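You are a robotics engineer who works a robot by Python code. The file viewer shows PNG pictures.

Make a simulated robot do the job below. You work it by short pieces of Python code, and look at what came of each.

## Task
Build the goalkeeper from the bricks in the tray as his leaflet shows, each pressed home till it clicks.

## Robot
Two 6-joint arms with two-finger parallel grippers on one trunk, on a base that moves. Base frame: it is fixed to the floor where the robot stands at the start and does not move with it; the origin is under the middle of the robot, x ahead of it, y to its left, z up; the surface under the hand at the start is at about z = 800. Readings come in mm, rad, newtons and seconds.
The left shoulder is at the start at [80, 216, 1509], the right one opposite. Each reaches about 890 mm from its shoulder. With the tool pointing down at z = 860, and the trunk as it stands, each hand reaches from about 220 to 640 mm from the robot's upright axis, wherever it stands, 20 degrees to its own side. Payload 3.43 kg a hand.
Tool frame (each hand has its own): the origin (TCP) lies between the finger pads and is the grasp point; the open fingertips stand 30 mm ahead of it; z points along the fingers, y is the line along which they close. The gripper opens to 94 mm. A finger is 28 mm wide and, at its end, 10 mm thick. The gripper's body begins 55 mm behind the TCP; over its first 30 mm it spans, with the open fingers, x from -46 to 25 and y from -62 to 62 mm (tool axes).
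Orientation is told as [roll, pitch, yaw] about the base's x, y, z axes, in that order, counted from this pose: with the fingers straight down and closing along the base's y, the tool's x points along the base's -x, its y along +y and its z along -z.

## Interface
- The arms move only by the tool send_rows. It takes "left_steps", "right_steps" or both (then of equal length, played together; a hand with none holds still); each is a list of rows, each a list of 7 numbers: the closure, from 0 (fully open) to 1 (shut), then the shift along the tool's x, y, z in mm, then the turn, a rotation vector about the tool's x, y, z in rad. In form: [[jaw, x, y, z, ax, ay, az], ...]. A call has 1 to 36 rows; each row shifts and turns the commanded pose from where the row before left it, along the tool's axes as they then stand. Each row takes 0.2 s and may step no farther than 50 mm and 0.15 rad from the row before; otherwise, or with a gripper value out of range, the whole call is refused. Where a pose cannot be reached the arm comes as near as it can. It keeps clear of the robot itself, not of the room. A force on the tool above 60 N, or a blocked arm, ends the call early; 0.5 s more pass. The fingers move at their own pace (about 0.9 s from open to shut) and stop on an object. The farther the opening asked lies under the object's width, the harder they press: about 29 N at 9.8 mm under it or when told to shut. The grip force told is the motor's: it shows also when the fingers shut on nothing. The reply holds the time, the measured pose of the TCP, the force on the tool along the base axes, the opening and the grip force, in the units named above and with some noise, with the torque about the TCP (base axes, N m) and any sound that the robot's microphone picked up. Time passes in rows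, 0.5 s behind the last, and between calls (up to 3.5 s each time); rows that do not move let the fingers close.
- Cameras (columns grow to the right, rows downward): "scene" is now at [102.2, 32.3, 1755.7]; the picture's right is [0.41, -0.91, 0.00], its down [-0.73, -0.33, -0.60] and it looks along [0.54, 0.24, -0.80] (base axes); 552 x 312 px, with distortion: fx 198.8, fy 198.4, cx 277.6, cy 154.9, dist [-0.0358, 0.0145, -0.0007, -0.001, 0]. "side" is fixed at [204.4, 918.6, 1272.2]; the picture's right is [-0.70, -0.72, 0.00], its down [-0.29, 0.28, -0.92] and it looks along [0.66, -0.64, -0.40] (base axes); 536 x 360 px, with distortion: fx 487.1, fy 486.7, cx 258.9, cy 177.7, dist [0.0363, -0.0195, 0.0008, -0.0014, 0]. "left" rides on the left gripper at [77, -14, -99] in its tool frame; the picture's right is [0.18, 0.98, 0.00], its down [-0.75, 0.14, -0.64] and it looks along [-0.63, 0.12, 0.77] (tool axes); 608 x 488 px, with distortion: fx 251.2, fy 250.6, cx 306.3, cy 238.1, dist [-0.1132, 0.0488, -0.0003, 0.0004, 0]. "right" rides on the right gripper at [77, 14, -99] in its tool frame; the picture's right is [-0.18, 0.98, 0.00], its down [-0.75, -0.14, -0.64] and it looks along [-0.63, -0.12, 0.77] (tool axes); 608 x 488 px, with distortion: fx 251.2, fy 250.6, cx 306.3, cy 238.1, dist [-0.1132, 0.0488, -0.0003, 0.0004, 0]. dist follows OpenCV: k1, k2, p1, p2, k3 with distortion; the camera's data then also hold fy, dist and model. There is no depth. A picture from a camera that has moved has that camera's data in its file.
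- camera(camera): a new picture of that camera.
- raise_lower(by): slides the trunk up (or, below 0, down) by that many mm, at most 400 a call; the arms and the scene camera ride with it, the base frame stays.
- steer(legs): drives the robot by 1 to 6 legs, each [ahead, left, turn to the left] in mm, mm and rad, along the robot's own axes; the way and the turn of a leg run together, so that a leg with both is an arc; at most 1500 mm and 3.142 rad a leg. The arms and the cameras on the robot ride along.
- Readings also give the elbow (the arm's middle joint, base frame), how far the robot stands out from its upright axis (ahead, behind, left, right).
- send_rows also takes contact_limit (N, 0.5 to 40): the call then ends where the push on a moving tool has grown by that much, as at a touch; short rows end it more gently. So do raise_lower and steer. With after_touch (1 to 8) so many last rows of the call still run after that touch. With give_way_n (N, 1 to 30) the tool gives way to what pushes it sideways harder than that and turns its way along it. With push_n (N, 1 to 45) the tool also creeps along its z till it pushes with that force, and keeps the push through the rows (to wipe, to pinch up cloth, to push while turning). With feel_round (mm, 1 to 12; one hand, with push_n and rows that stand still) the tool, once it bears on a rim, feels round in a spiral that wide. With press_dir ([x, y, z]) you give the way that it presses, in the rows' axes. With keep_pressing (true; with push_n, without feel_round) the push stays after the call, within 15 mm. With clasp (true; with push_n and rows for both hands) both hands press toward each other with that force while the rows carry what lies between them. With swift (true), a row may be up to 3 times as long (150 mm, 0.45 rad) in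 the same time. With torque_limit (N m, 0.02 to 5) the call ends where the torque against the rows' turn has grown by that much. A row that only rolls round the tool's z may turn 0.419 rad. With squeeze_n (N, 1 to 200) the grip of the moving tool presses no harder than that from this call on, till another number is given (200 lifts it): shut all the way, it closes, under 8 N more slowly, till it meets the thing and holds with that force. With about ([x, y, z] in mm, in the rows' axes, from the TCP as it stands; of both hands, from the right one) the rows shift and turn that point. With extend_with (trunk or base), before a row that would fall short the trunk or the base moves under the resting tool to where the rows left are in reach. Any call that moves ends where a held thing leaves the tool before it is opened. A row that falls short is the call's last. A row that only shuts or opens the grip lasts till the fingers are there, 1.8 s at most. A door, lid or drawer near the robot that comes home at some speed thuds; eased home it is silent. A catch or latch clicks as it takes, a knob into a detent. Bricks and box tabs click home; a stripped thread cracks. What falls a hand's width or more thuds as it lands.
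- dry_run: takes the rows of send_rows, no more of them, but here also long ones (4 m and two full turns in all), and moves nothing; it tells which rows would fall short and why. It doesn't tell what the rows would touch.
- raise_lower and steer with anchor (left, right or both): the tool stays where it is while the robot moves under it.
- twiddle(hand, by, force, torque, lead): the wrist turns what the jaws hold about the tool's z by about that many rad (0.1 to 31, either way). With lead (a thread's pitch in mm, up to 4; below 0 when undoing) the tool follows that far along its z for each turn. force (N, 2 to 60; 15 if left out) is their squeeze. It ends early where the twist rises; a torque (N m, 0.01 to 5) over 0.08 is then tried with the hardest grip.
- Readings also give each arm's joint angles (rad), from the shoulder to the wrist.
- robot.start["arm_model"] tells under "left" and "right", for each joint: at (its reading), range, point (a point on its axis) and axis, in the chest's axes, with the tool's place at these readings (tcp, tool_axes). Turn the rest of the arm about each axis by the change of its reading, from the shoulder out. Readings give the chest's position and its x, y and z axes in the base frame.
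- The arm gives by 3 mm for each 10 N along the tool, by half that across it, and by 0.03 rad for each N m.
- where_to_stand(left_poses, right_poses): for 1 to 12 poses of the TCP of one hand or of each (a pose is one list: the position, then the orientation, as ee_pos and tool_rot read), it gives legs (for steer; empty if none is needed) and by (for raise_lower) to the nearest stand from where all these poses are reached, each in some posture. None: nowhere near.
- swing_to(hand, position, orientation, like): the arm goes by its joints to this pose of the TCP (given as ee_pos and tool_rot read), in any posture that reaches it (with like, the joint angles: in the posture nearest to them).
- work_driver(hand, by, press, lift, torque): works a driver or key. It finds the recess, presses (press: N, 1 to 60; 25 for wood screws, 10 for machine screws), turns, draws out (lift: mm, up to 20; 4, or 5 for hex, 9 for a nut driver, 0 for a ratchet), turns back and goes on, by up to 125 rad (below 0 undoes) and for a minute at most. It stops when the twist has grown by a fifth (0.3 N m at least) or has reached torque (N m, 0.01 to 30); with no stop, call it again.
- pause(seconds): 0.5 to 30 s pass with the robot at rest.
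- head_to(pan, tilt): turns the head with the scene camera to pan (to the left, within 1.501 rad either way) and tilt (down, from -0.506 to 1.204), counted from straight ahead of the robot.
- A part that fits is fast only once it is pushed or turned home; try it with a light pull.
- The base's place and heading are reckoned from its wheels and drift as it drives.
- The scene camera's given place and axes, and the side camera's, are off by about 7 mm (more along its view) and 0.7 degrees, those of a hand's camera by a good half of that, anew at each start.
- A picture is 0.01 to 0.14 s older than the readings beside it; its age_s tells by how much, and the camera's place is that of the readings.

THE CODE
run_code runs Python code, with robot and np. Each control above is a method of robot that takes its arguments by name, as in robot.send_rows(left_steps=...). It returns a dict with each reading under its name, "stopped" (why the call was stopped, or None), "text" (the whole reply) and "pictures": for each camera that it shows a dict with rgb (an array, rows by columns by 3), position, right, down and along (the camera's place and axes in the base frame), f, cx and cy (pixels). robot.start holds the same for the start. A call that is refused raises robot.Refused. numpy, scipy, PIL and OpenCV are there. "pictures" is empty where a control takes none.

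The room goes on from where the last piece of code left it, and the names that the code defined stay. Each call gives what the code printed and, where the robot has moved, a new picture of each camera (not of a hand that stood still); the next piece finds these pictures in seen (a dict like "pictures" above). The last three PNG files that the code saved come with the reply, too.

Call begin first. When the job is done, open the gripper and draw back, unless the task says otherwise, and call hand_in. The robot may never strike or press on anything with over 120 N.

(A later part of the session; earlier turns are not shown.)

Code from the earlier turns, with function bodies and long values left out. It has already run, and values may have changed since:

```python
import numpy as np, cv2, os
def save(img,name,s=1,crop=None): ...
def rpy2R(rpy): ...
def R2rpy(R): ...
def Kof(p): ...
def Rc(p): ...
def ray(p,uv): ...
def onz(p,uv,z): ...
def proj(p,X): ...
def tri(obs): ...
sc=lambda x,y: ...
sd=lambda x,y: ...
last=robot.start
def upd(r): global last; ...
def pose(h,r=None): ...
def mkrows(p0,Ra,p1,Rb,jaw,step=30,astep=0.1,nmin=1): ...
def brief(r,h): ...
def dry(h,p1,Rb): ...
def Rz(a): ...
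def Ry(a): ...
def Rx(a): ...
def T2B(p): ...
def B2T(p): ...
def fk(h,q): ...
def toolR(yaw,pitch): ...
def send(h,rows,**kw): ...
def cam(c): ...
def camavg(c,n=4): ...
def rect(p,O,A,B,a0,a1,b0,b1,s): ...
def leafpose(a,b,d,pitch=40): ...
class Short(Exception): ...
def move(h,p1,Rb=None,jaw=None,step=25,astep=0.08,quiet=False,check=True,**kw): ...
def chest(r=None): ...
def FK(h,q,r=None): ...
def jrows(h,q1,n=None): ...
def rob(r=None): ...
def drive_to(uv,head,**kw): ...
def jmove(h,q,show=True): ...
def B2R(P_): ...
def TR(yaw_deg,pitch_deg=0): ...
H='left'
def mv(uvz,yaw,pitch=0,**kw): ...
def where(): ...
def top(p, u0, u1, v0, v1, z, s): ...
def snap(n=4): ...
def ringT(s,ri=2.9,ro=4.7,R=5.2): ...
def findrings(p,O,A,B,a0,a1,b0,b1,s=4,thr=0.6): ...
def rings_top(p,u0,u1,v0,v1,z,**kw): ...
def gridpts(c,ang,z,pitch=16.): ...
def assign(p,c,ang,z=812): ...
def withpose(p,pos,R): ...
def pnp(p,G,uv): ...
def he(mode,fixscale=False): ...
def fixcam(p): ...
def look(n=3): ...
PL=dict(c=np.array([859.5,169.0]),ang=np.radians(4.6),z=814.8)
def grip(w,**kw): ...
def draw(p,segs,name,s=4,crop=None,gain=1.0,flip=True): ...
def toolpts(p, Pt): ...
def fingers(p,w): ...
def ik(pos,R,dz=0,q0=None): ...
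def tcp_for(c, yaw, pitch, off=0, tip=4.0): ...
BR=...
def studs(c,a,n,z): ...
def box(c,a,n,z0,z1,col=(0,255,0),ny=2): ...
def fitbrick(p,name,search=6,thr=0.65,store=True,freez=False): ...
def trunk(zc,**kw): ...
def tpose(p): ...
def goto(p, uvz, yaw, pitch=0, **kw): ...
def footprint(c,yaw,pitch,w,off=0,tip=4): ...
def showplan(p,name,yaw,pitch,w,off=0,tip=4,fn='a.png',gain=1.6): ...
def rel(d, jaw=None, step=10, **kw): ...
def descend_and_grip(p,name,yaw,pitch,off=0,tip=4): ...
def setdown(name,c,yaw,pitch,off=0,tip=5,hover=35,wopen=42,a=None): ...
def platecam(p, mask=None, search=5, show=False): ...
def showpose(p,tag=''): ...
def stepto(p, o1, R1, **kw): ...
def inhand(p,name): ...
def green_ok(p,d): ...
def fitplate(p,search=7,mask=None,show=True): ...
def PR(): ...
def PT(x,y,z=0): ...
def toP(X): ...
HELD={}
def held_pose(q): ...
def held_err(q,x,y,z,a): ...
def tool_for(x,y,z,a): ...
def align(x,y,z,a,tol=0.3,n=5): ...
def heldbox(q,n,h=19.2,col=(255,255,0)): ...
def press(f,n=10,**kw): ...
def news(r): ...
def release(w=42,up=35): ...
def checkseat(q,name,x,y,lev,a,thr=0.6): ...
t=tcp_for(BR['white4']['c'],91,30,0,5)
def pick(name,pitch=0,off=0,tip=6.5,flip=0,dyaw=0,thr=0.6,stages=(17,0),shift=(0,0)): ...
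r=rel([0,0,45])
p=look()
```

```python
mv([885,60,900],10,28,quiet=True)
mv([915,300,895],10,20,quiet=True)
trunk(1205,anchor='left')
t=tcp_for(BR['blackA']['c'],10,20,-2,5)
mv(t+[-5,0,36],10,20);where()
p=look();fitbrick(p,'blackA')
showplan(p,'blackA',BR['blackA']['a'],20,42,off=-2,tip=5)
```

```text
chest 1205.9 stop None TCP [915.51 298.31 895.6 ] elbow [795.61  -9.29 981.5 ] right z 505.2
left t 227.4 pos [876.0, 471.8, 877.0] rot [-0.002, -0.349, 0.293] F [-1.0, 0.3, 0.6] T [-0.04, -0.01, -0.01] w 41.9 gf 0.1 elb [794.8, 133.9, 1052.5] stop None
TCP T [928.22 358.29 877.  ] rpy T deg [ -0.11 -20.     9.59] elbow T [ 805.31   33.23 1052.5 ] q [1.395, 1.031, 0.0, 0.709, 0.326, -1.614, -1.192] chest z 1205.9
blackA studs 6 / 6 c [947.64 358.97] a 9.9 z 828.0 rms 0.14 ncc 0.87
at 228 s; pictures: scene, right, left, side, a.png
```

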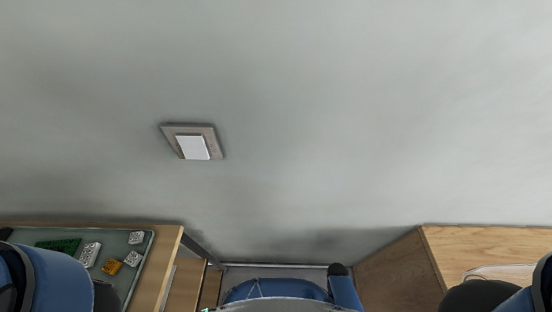

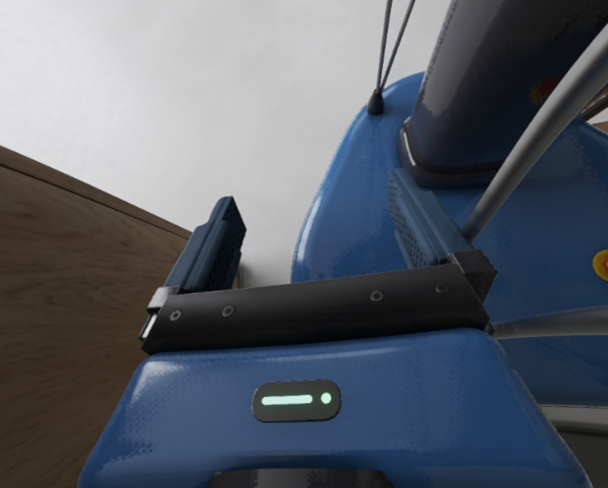

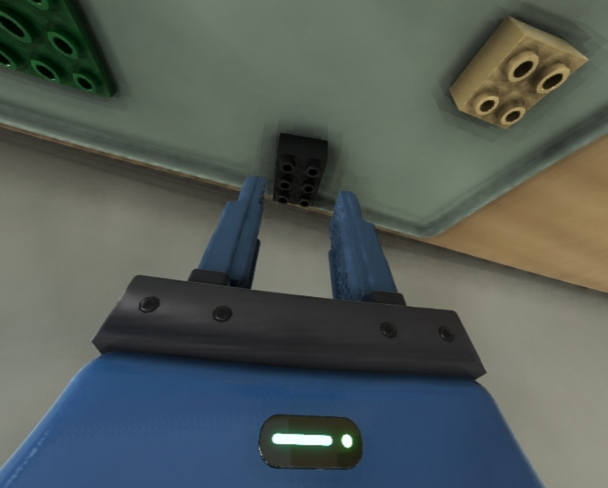

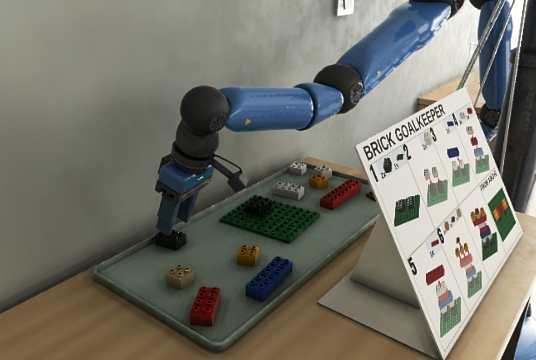

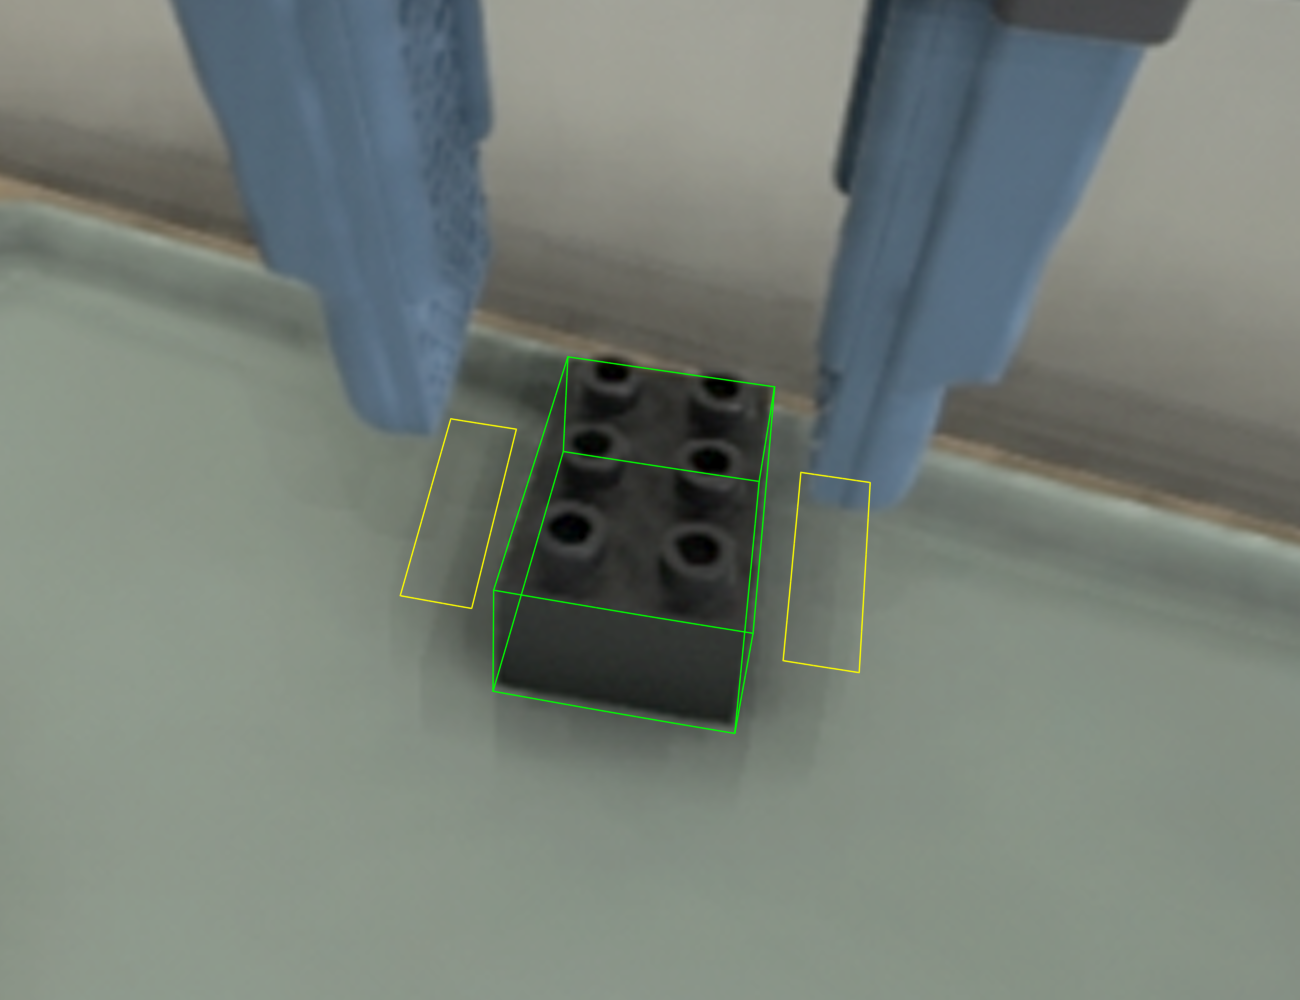

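```python
p=pick('blackA',pitch=20,off=-2,tip=5)
r=rel([-3,0,40]);brief(r,H)
mv([890,310,882],40,20,quiet=True)
trunk(1270,anchor='left')
setdown('blackA',(880,290),90,20,off=-2)
t=tcp_for(BR['blackA']['c'],90,0,0,6.5)
mv(t+[0,0,30],90,0);where()
p=look();fitbrick(p,'blackA')
showplan(p,'blackA',BR['blackA']['a'],0,42,tip=6.5)
```

```text
blackA studs 6 / 6 c [947.59 358.96] a 9.9 z 828.0 rms 0.11 ncc 0.87
  err [ 6.64 -1.16] h 34.5
blackA studs 6 / 6 c [946.19 357.56] a 9.8 z 828.0 rms 0.12 ncc 0.86
  err [-1.51  0.75] h 16.8
blackA studs 6 / 6 c [947.24 358.78] a 10.3 z 828.0 rms 0.13 ncc 0.86
  final err [ 1.39  0.16 -1.03]
left t 234.6 pos [884.8, 471.4, 842.1] rot [-0.002, -0.352, 0.293] F [0.3, -0.1, -0.3] T [-0.02, 0.0, 0.01] w 30.9 gf 28.9 elb [799.5, 133.9, 1056.2] stop None
blackA studs 6 / 6 c [947.67 358.1 ] a 9.4 z 828.0 rms 0.2 ncc 0.8
 tool [936.77 356.75 842.1 ] rpy [ -0.1  -20.23   9.69] None 0
left t 236.5 pos [880.3, 472.0, 880.4] rot [0.0, -0.354, 0.293] F [0.6, 0.6, 0.2] T [0.01, -0.01, -0.01] w 30.9 gf 29.1 elb [793.6, 130.8, 1051.8] stop None
chest 1268.1 stop None TCP [888.76 307.63 882.7 ] elbow [ 786.64  -45.95 1005.3 ] right z 567.2
left t 246.8 pos [838.4, 387.3, 841.6] rot [0.001, -0.35, 1.693] F [0.1, 0.6, 1.2] T [0.01, 0.01, -0.02] w 30.9 gf 28.9 elb [809.0, 8.4, 965.0] stop stopped in row 12 (left hand): the force on the tool changed by as much as was asked; the commanded pose now lies on the row's line, as far along as the tool got
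expected [880.   277.74 841.98] at [880.33 279.17 841.6 ]
left t 247.6 pos [838.5, 387.4, 841.1] rot [0.003, -0.348, 1.693] F [-0.6, 0.6, 0.2] T [0.01, -0.01, 0.0] w 41.8 gf 0.0 elb [809.0, 8.4, 965.0] stop None
left t 250.2 pos [836.9, 398.5, 871.7] rot [0.002, 0.001, 1.691] F [0.0, -0.3, 0.1] T [0.01, 0.03, 0.0] w 41.8 gf 0.1 elb [805.5, 83.7, 1036.6] stop None
TCP T [880.25 290.47 871.7 ] rpy T deg [ 0.11  0.06 89.69] elbow T [ 809.64  -17.92 1036.6 ] q [1.344, 0.784, 0.0, 1.028, -0.002, -1.813, 0.22] chest z 1268.0
blackA studs 6 / 6 c [880.39 290.75] a 89.2 z 828.0 rms 0.13 ncc 0.75
at 251 s; pictures: scene, right, left, side, a.png
```

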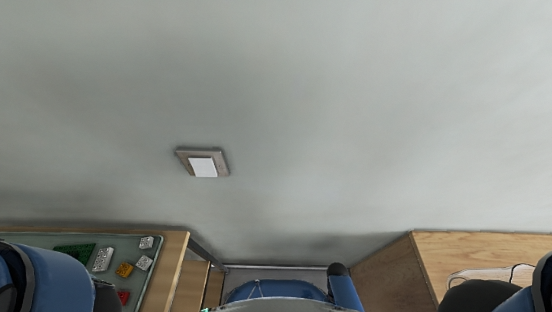

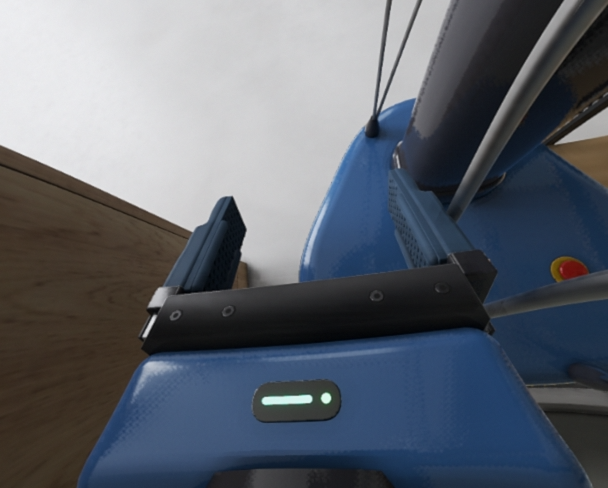

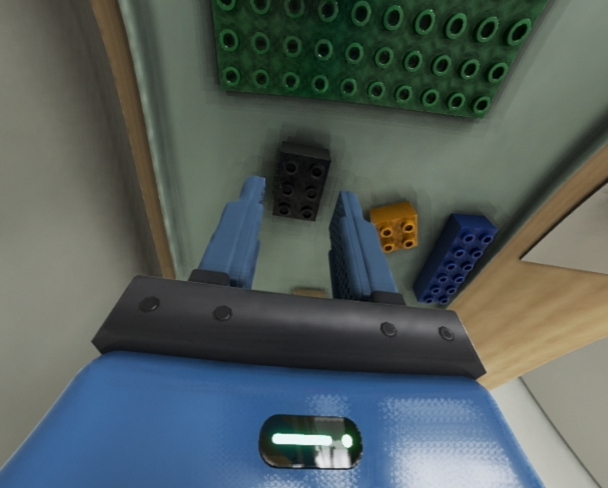

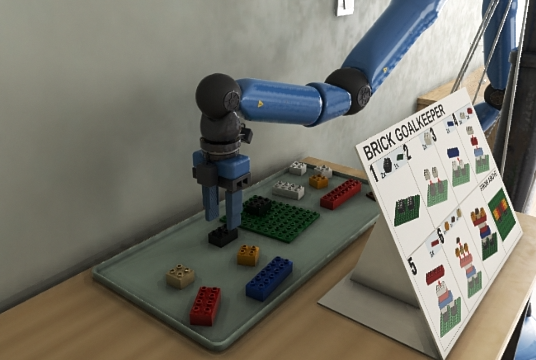

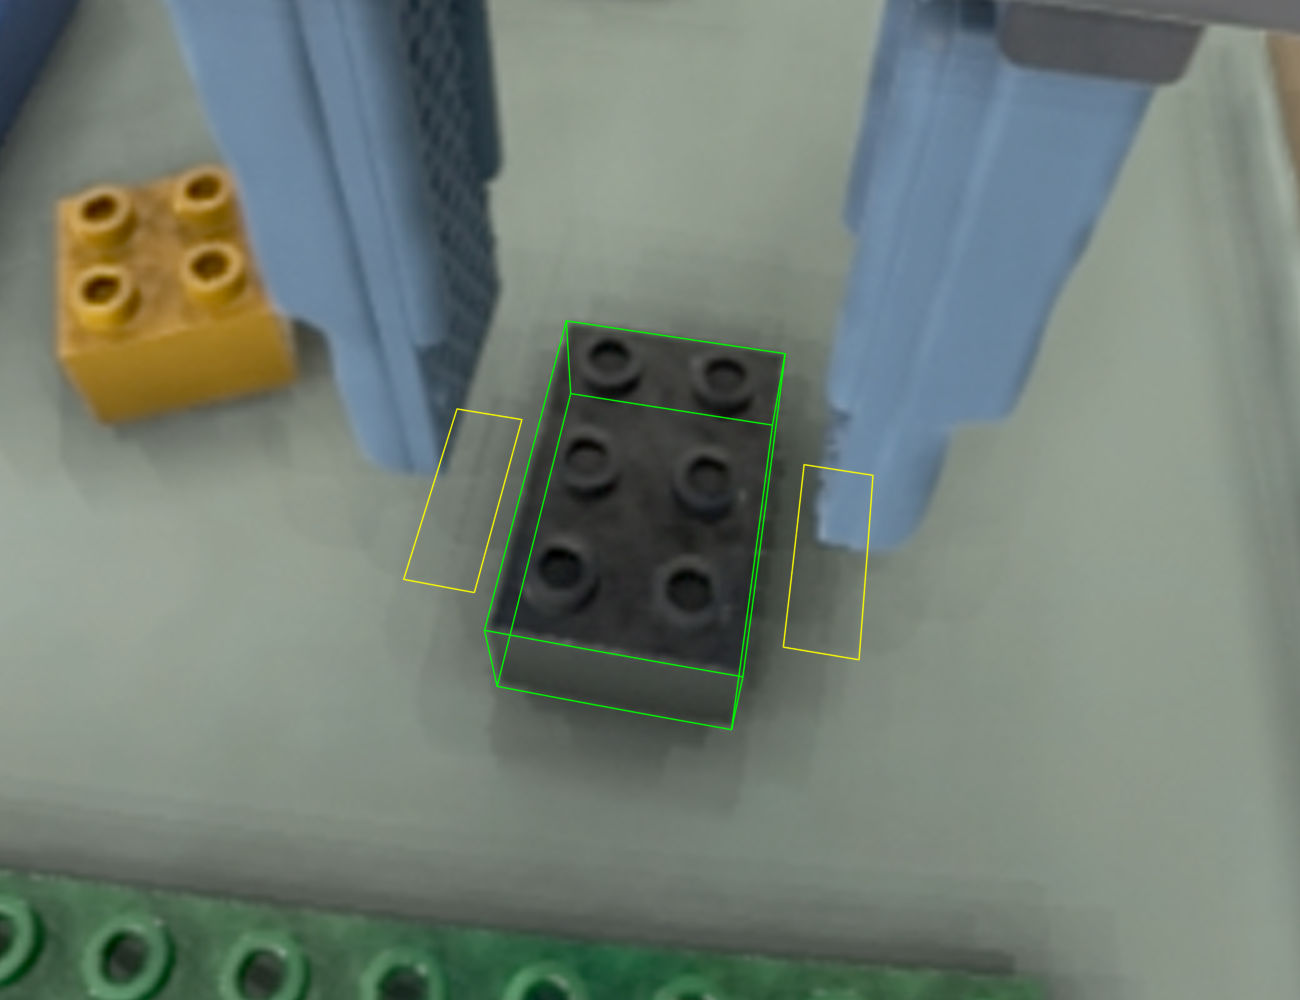

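```python
def grab(name,**kw):
    p=pick(name,**kw)
    try:
        q=platecam(p);showpose(q);fitbrick(q,name,thr=0.6,search=3)
    except Exception as e:
        print('no plate',e);q=p
    hc,hR=inhand(q,name);HELD.update(c=hc,R=hR,name=name);print('in hand',hc,'yaw',np.degrees(np.arctan2(hR[1,0],-hR[0,0])).round(2),'tilt',np.degrees(hR[:2,2]))
    return q
def touch(x,y,lev,a,h=19.2):
    q=align(x,y,lev+14,a,tol=0.6)
    q=align(x,y,lev+6.8,a)
    r=rel([0,0,-8],step=0.7,contact_limit=3);brief(r,H)
    q=platecam(look());e=held_err(q,x,y,lev,a);print('at touch',e,last['left_ft_force'])
    draw(q,heldbox(q,BR[HELD['name']]['n'],h),'a.png',5,(170,60,440,310),1.5)
    return e
grab('blackA')
rel([0,0,42])
trunk(1350,anchor='left')
o,R=tool_for(-32,-8,52,90);move(H,o,R,quiet=True);where()
e=touch(-32,-8,19.2,90)
```

```text
blackA studs 6 / 6 c [880.37 290.73] a 89.3 z 828.0 rms 0.15 ncc 0.76
  err [0.26 0.35] h 31.2
blackA studs 6 / 6 c [880.51 289.79] a 89.4 z 828.0 rms 0.14 ncc 0.76
  err [0.04 0.34] h 17.6
blackA studs 6 / 6 c [879.94 289.56] a 89.2 z 828.0 rms 0.14 ncc 0.77
  final err [ 1.18 -0.47  0.56]
left t 257.4 pos [838.1, 398.4, 841.4] rot [-0.001, 0.005, 1.684] F [0.4, 0.0, 0.6] T [-0.03, 0.01, 0.01] w 30.5 gf 29.2 elb [804.2, 81.9, 1037.0] stop None
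blackA studs 6 / 6 c [881.01 289.42] a 88.9 z 828.0 rms 0.21 ncc 0.72
 tool [880.73 289.55 841.79] rpy [-0.02  0.37 89.38] None 0
 tool [881.63 288.43 840.86] rpy [ 0.01  0.44 89.11] 24 0.15
blackA studs 6 / 6 c [881.98 287.65] a 88.7 z 828.0 rms 0.15 ncc 0.71
in hand [ 0.68 -0.36 12.87] yaw -0.43 tilt [0.44 0.01]
chest 1346.8 stop None TCP [880.35 291.26 881.4 ] elbow [ 809.9   -19.06 1114.3 ] right z 648.7
TCP T [830.29 159.09 881.4 ] rpy T deg [ 0.    0.34 94.84] elbow T [ 771.28 -149.24 1014.  ] q [1.389, 0.321, 0.0, 1.59, 0.0, -1.918, 0.265] chest z 1346.8
  err [-0.03 -1.33 19.85] rot [ 0.04  0.1  -0.26] n 35 0.1
  err [ 0.28  0.32 -0.36] rot [ 0.05  0.05 -0.26] n 32 0.1
  err [0.27 0.28 6.87] rot [ 0.05  0.05 -0.26] n 32 0.12
  err [-0.3   0.6  -0.42] rot [-0.02 -0.43  0.25] n 32 0.11
  err [-0.15 -0.28 -0.04] rot [0.04 0.1  0.25] n 32 0.12
left t 269.3 pos [802.6, 262.7, 851.9] rot [0.002, 0.007, 1.79] F [-0.2, 0.7, 0.5] T [-0.01, 0.02, -0.04] w 30.5 gf 29.3 elb [788.0, -52.8, 1010.6] stop stopped in row 7 (left hand): the force on the tool changed by as much as was asked; the commanded pose now lies on the row's line, as far along as the tool got
at touch (array([-0.9 , -1.16,  4.69]), array([-0.01,  0.08,  0.23])) [-0.5, -0.3, 0.4]
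at 270 s; pictures: scene, right, left, side, a.png
```

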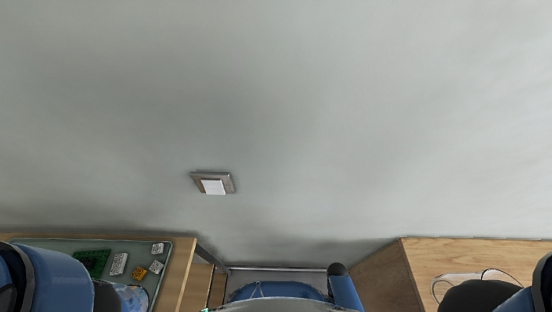

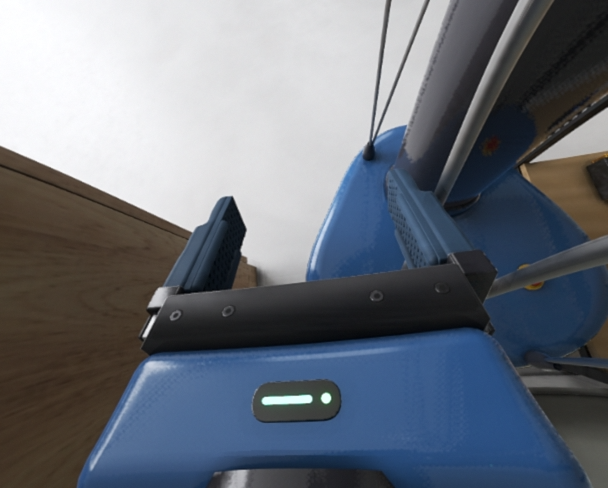

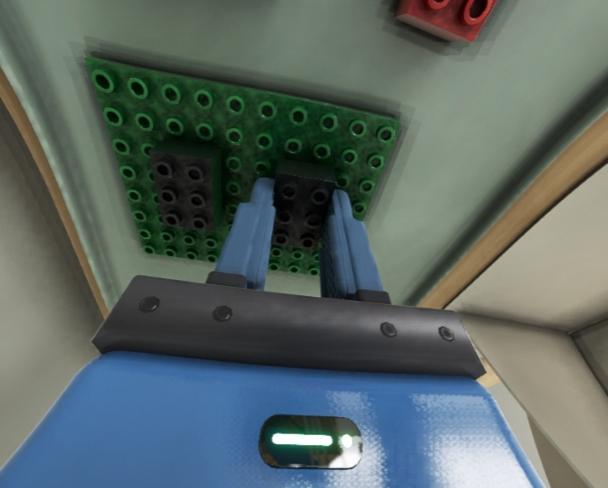

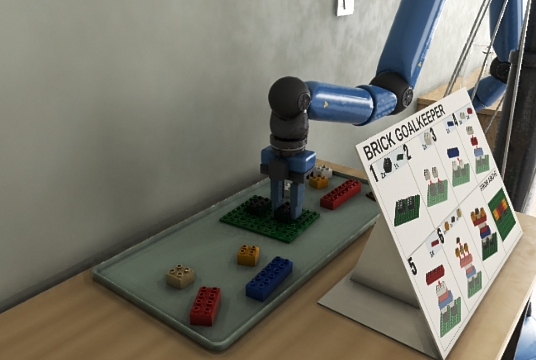

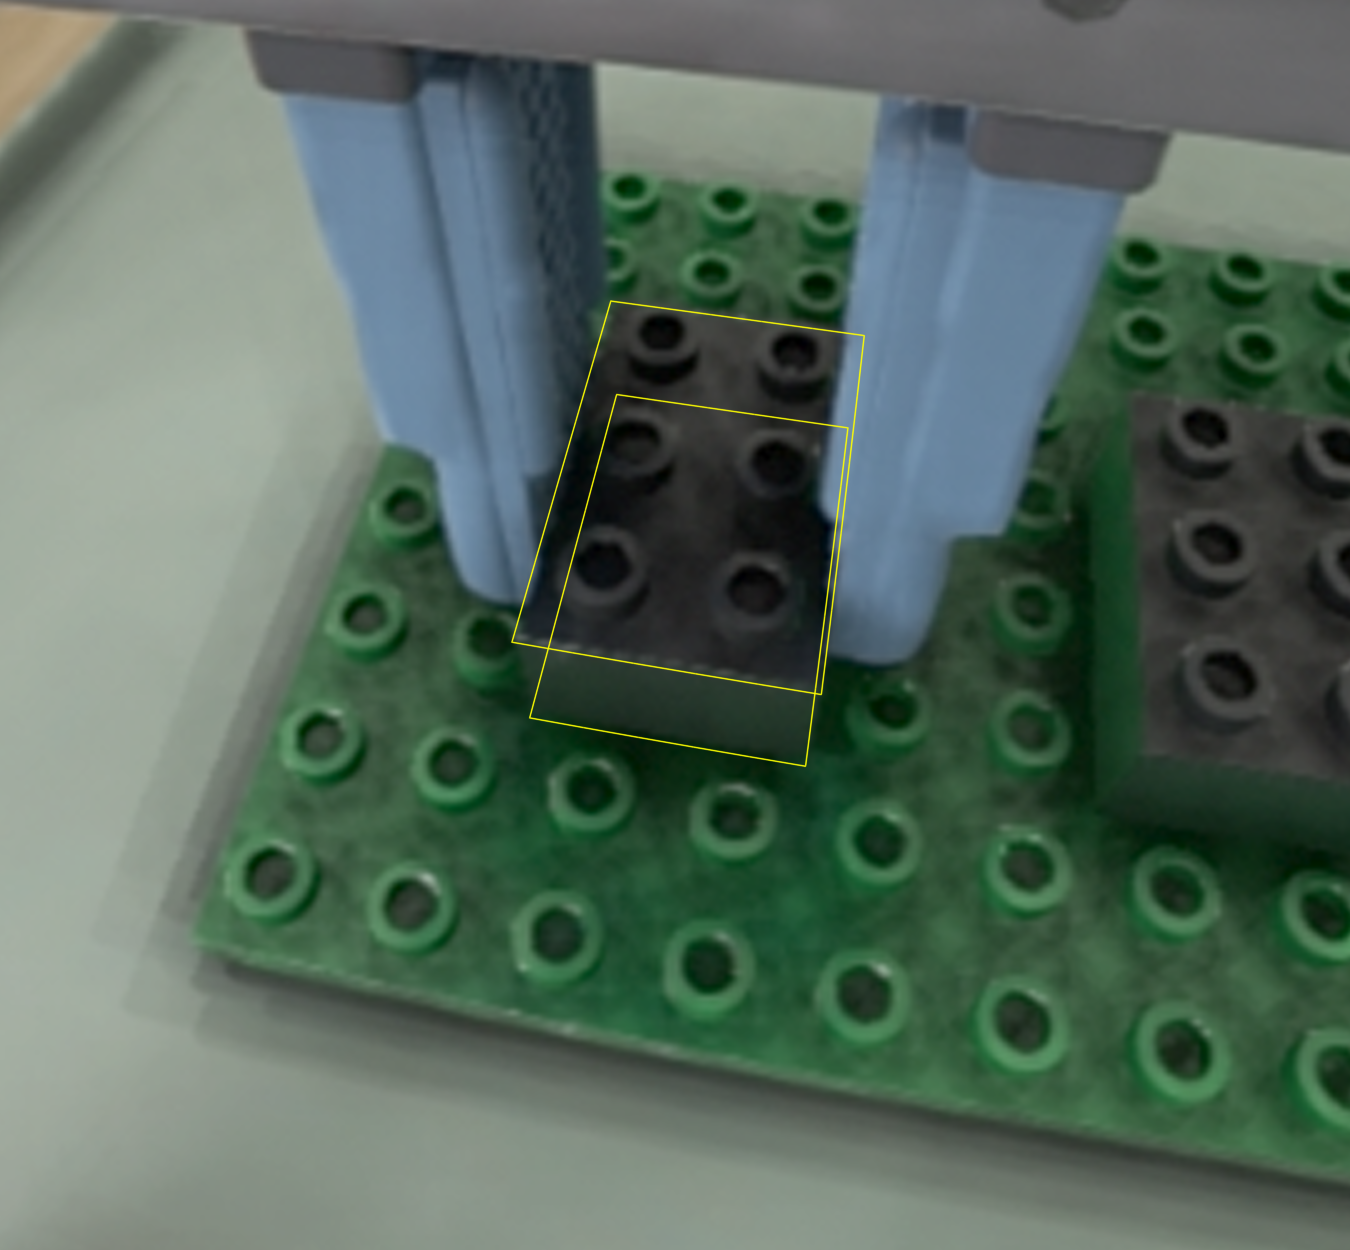

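```python
def settle(x,y,lev,a,h=19.2,n=6):
    for i in range(n):
        q=platecam(look());e,rv=held_err(q,x,y,lev,a);print('  settle',e,rv,last['left_ft_force'])
        if np.abs(e[:2]).max()>0.4 and e[2]>3.7:
            d=PR()@np.array([-e[0],-e[1],0.0])*0.9
            r=rel(B2T(d)+[0,0,0.3 if e[2]<5.0 else 0])
        elif e[2]>3.7:
            r=rel([0,0,-(e[2]-2.0)],step=0.5,contact_limit=3)
        else: break
    draw(q,heldbox(q,BR[HELD['name']]['n'],h),'a.png',5,(170,60,440,310),1.5)
    return e
e=settle(-32,-8,19.2,90)
```

```text
settle [-0.9  -1.17  4.69] [-0.    0.07  0.24] [0.7, -0.3, 1.1]
  settle [0.23 0.15 4.57] [-0.02  0.04  0.32] [0.5, 0.0, 0.4]
  settle [-0.   -0.56  3.75] [0.07 0.07 0.32] [0.6, -0.9, 1.1]
  settle [-0.   -0.56  3.76] [0.07 0.06 0.31] [-0.7, 0.8, 0.8]
  settle [-0.14 -0.5   3.88] [ 0.01 -0.33  0.13] [0.0, -0.3, -1.2]
  settle [-0.26 -0.5   3.95] [ 0.   -0.59  0.14] [0.6, 0.1, 0.0]
at 277 s; pictures: scene, left, side, a.png
```

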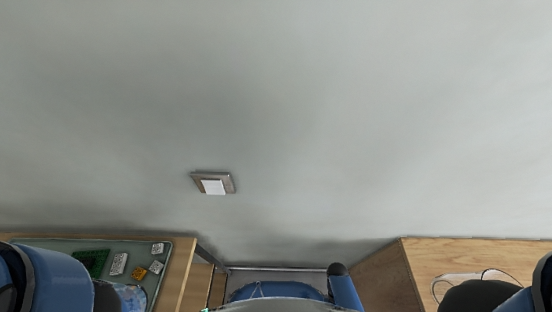

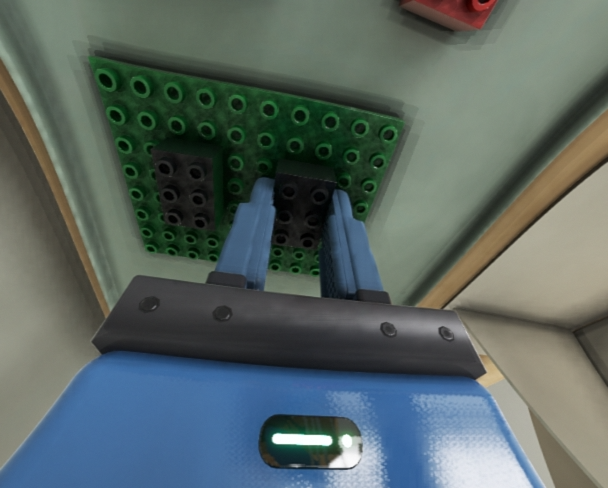

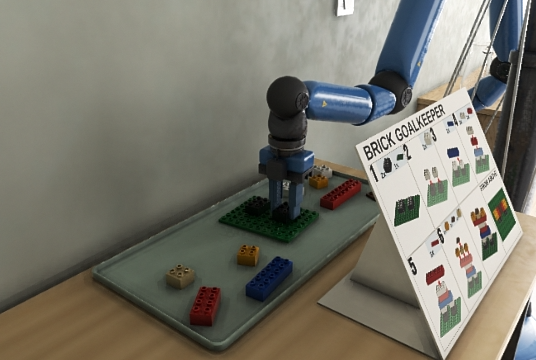

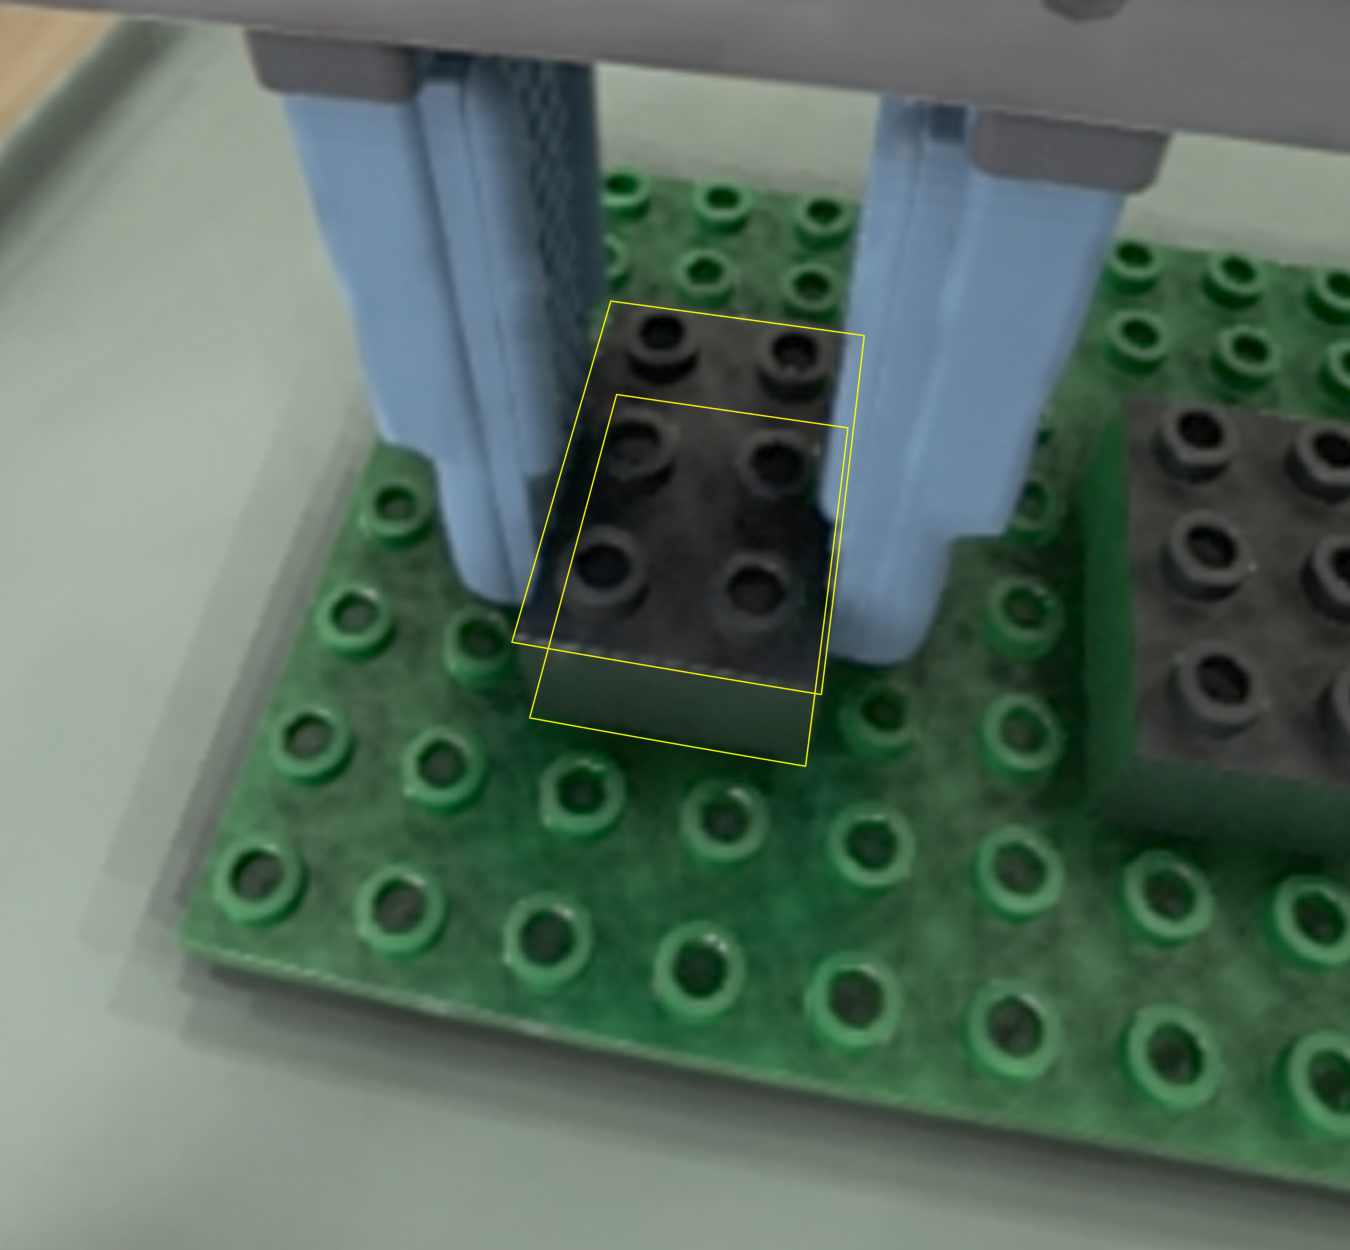

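```python
p=look();fitplate(p)
r=press(9,6);news(r)
p=look();fitplate(p);q=platecam(p);print(held_err(q,-32,-8,19.2,90),last['left_ft_force'])
```

```text
plate n 31 c [860.92 174.01] ang 4.72 z 816.61 rms 0.42
left t 279.0 pos [802.5, 264.5, 850.0] rot [-0.001, 0.005, 1.791] F [0.0, -1.4, 8.1] T [-0.05, -0.02, -0.01] w 30.5 gf 29.3 elb [786.9, -49.7, 1015.4] stop None
plate n 31 c [860.65 172.76] ang 5.01 z 815.08 rms 0.11
(array([ 0.01, -0.59,  3.43]), array([0.15, 0.06, 0.06])) [1.0, -1.6, 8.4]
at 280 s; pictures: scene, side
```

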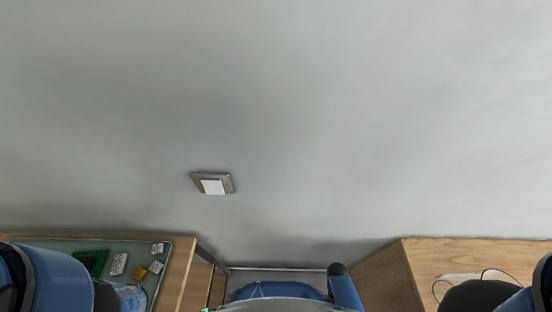

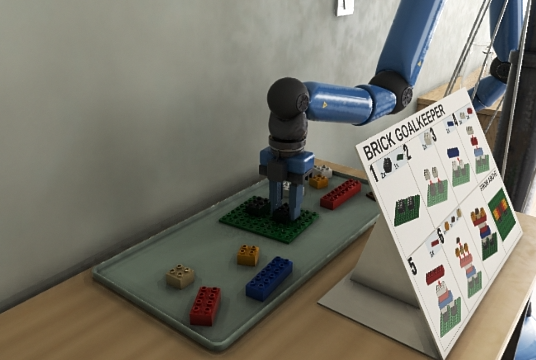

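```python
PL['c']=np.array([860.65,172.5]);PL['ang']=np.radians(4.95)
r=press(28,12);news(r)
p=look();fitplate(p);q=platecam(p);print(held_err(q,-32,-8,19.2,90),last['left_ft_force'])
draw(q,heldbox(q,3),'a.png',5,(170,60,440,310),1.5)
```

```text
left t 282.1 pos [802.8, 263.9, 846.6] rot [-0.002, -0.005, 1.789] F [1.2, -5.0, 26.3] T [-0.06, 0.0, -0.02] w 30.5 gf 29.1 elb [786.9, -49.7, 1015.4] stop None
   >> heard: click
   NEW>> heard: click
plate n 33 c [860.68 171.87] ang 4.95 z 815.03 rms 0.13
(array([ 0.04, -0.37, -0.52]), array([ 0.58, -0.09,  0.01])) [-0.7, -3.9, 27.5]
at 283 s; pictures: scene, left, side, a.png
```

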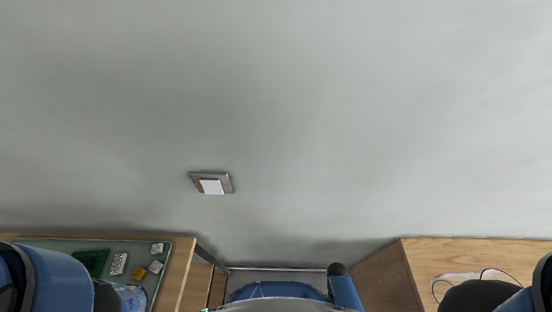

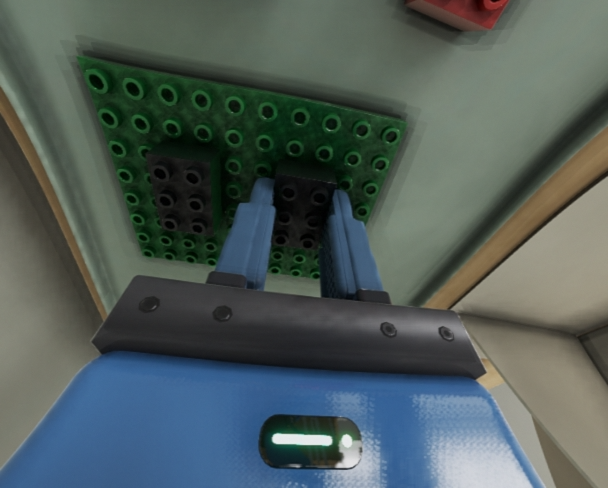

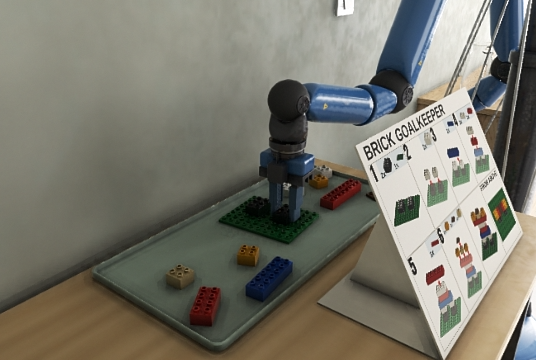

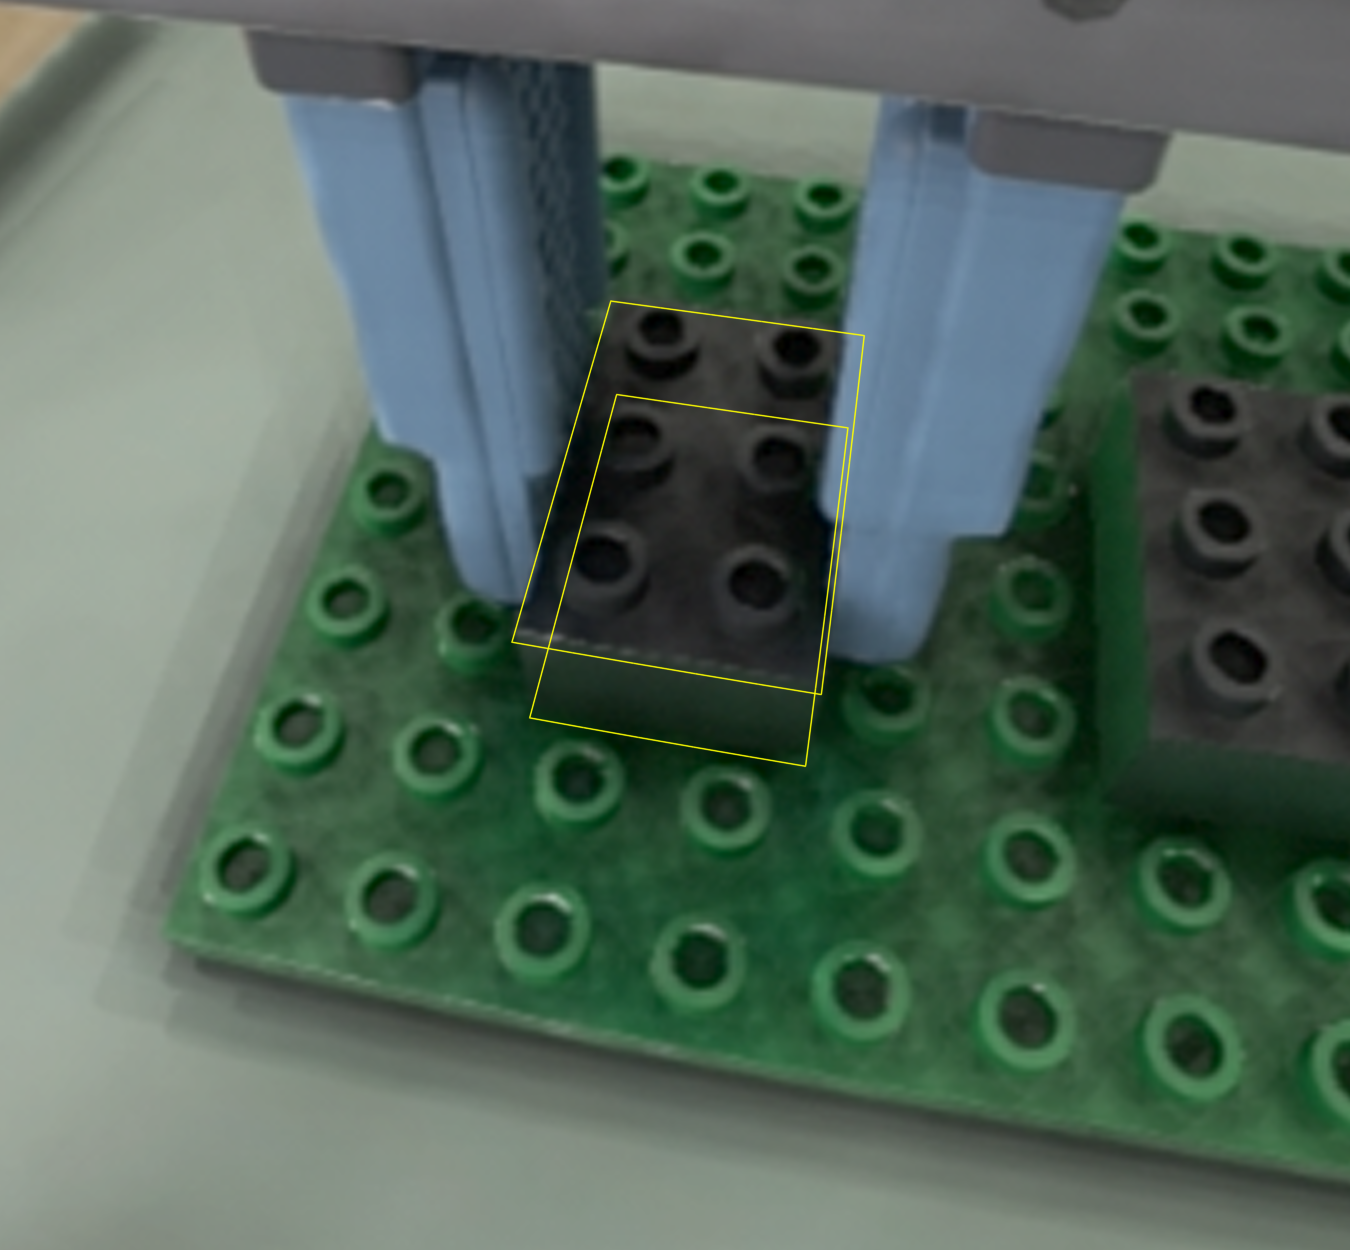

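```python
release()
p=look();x,_,_=fitplate(p);PL['c']=x[:2];PL['ang']=x[2];q=platecam(p)
draw(q,checkseat(q,'blackA',-32,-8,19.2,90)+checkseat(q,'blackB',32,-8,19.2,90),'b.png',4,(100,40,420,280),1.6)
mv([810,330,900],105,33,quiet=True)
trunk(1210,anchor='left')
t=tcp_for(BR['red4']['c'],120,35,-3,4)
mv(t+[0,0,38],120,35);where()
p=look();fitbrick(p,'red4');fitbrick(p,'tan')
showplan(p,'red4',BR['red4']['a'],35,42,off=-3,tip=4)
```

```text
F before opening [0.1, 1.9, 2.6]
left t 289.2 pos [801.2, 264.0, 880.0] rot [-0.002, 0.01, 1.79] F [-0.4, -0.1, 0.0] T [0.0, -0.01, -0.03] w 42.5 gf 0.0 elb [787.2, -48.2, 1017.3] stop None
plate n 34 c [860.65 172.29] ang 5.02 z 815.8 rms 0.11
blackA studs 6 / 6 c [829.46 161.67] a 94.9 z 834.0 rms 0.29 ncc 0.78
   seat error [-0.    0.16  0.  ] ang -0.09
blackB studs 6 / 6 c [893.31 167.31] a 95.2 z 834.0 rms 0.06 ncc 0.94
   seat error [0.1  0.18 0.  ] ang 0.2
chest 1214.3 stop None TCP [811.16 330.04 900.4 ] elbow [789.78 -62.58 933.7 ] right z 513.4
left t 295.8 pos [715.6, 532.4, 878.8] rot [0.003, -0.604, 2.222] F [-1.3, -0.2, 0.4] T [0.01, 0.0, 0.0] w 42.5 gf 0.0 elb [781.8, 120.3, 1035.7] stop None
TCP T [776.68 438.51 878.8 ] rpy T deg [  0.17 -34.61 120.11] elbow T [ 790.71   21.37 1035.7 ] q [1.431, 0.965, 0.0, 0.752, -0.382, -1.244, 0.7] chest z 1214.3
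red4 studs 8 / 8 c [764.98 458.02] a 120.1 z 828.0 rms 0.14 ncc 0.92
tan studs 4 / 4 c [848.03 429.8 ] a 93.1 z 828.0 rms 0.12 ncc 0.95
at 296 s; pictures: scene, right, left, side, b.png, a.png
```

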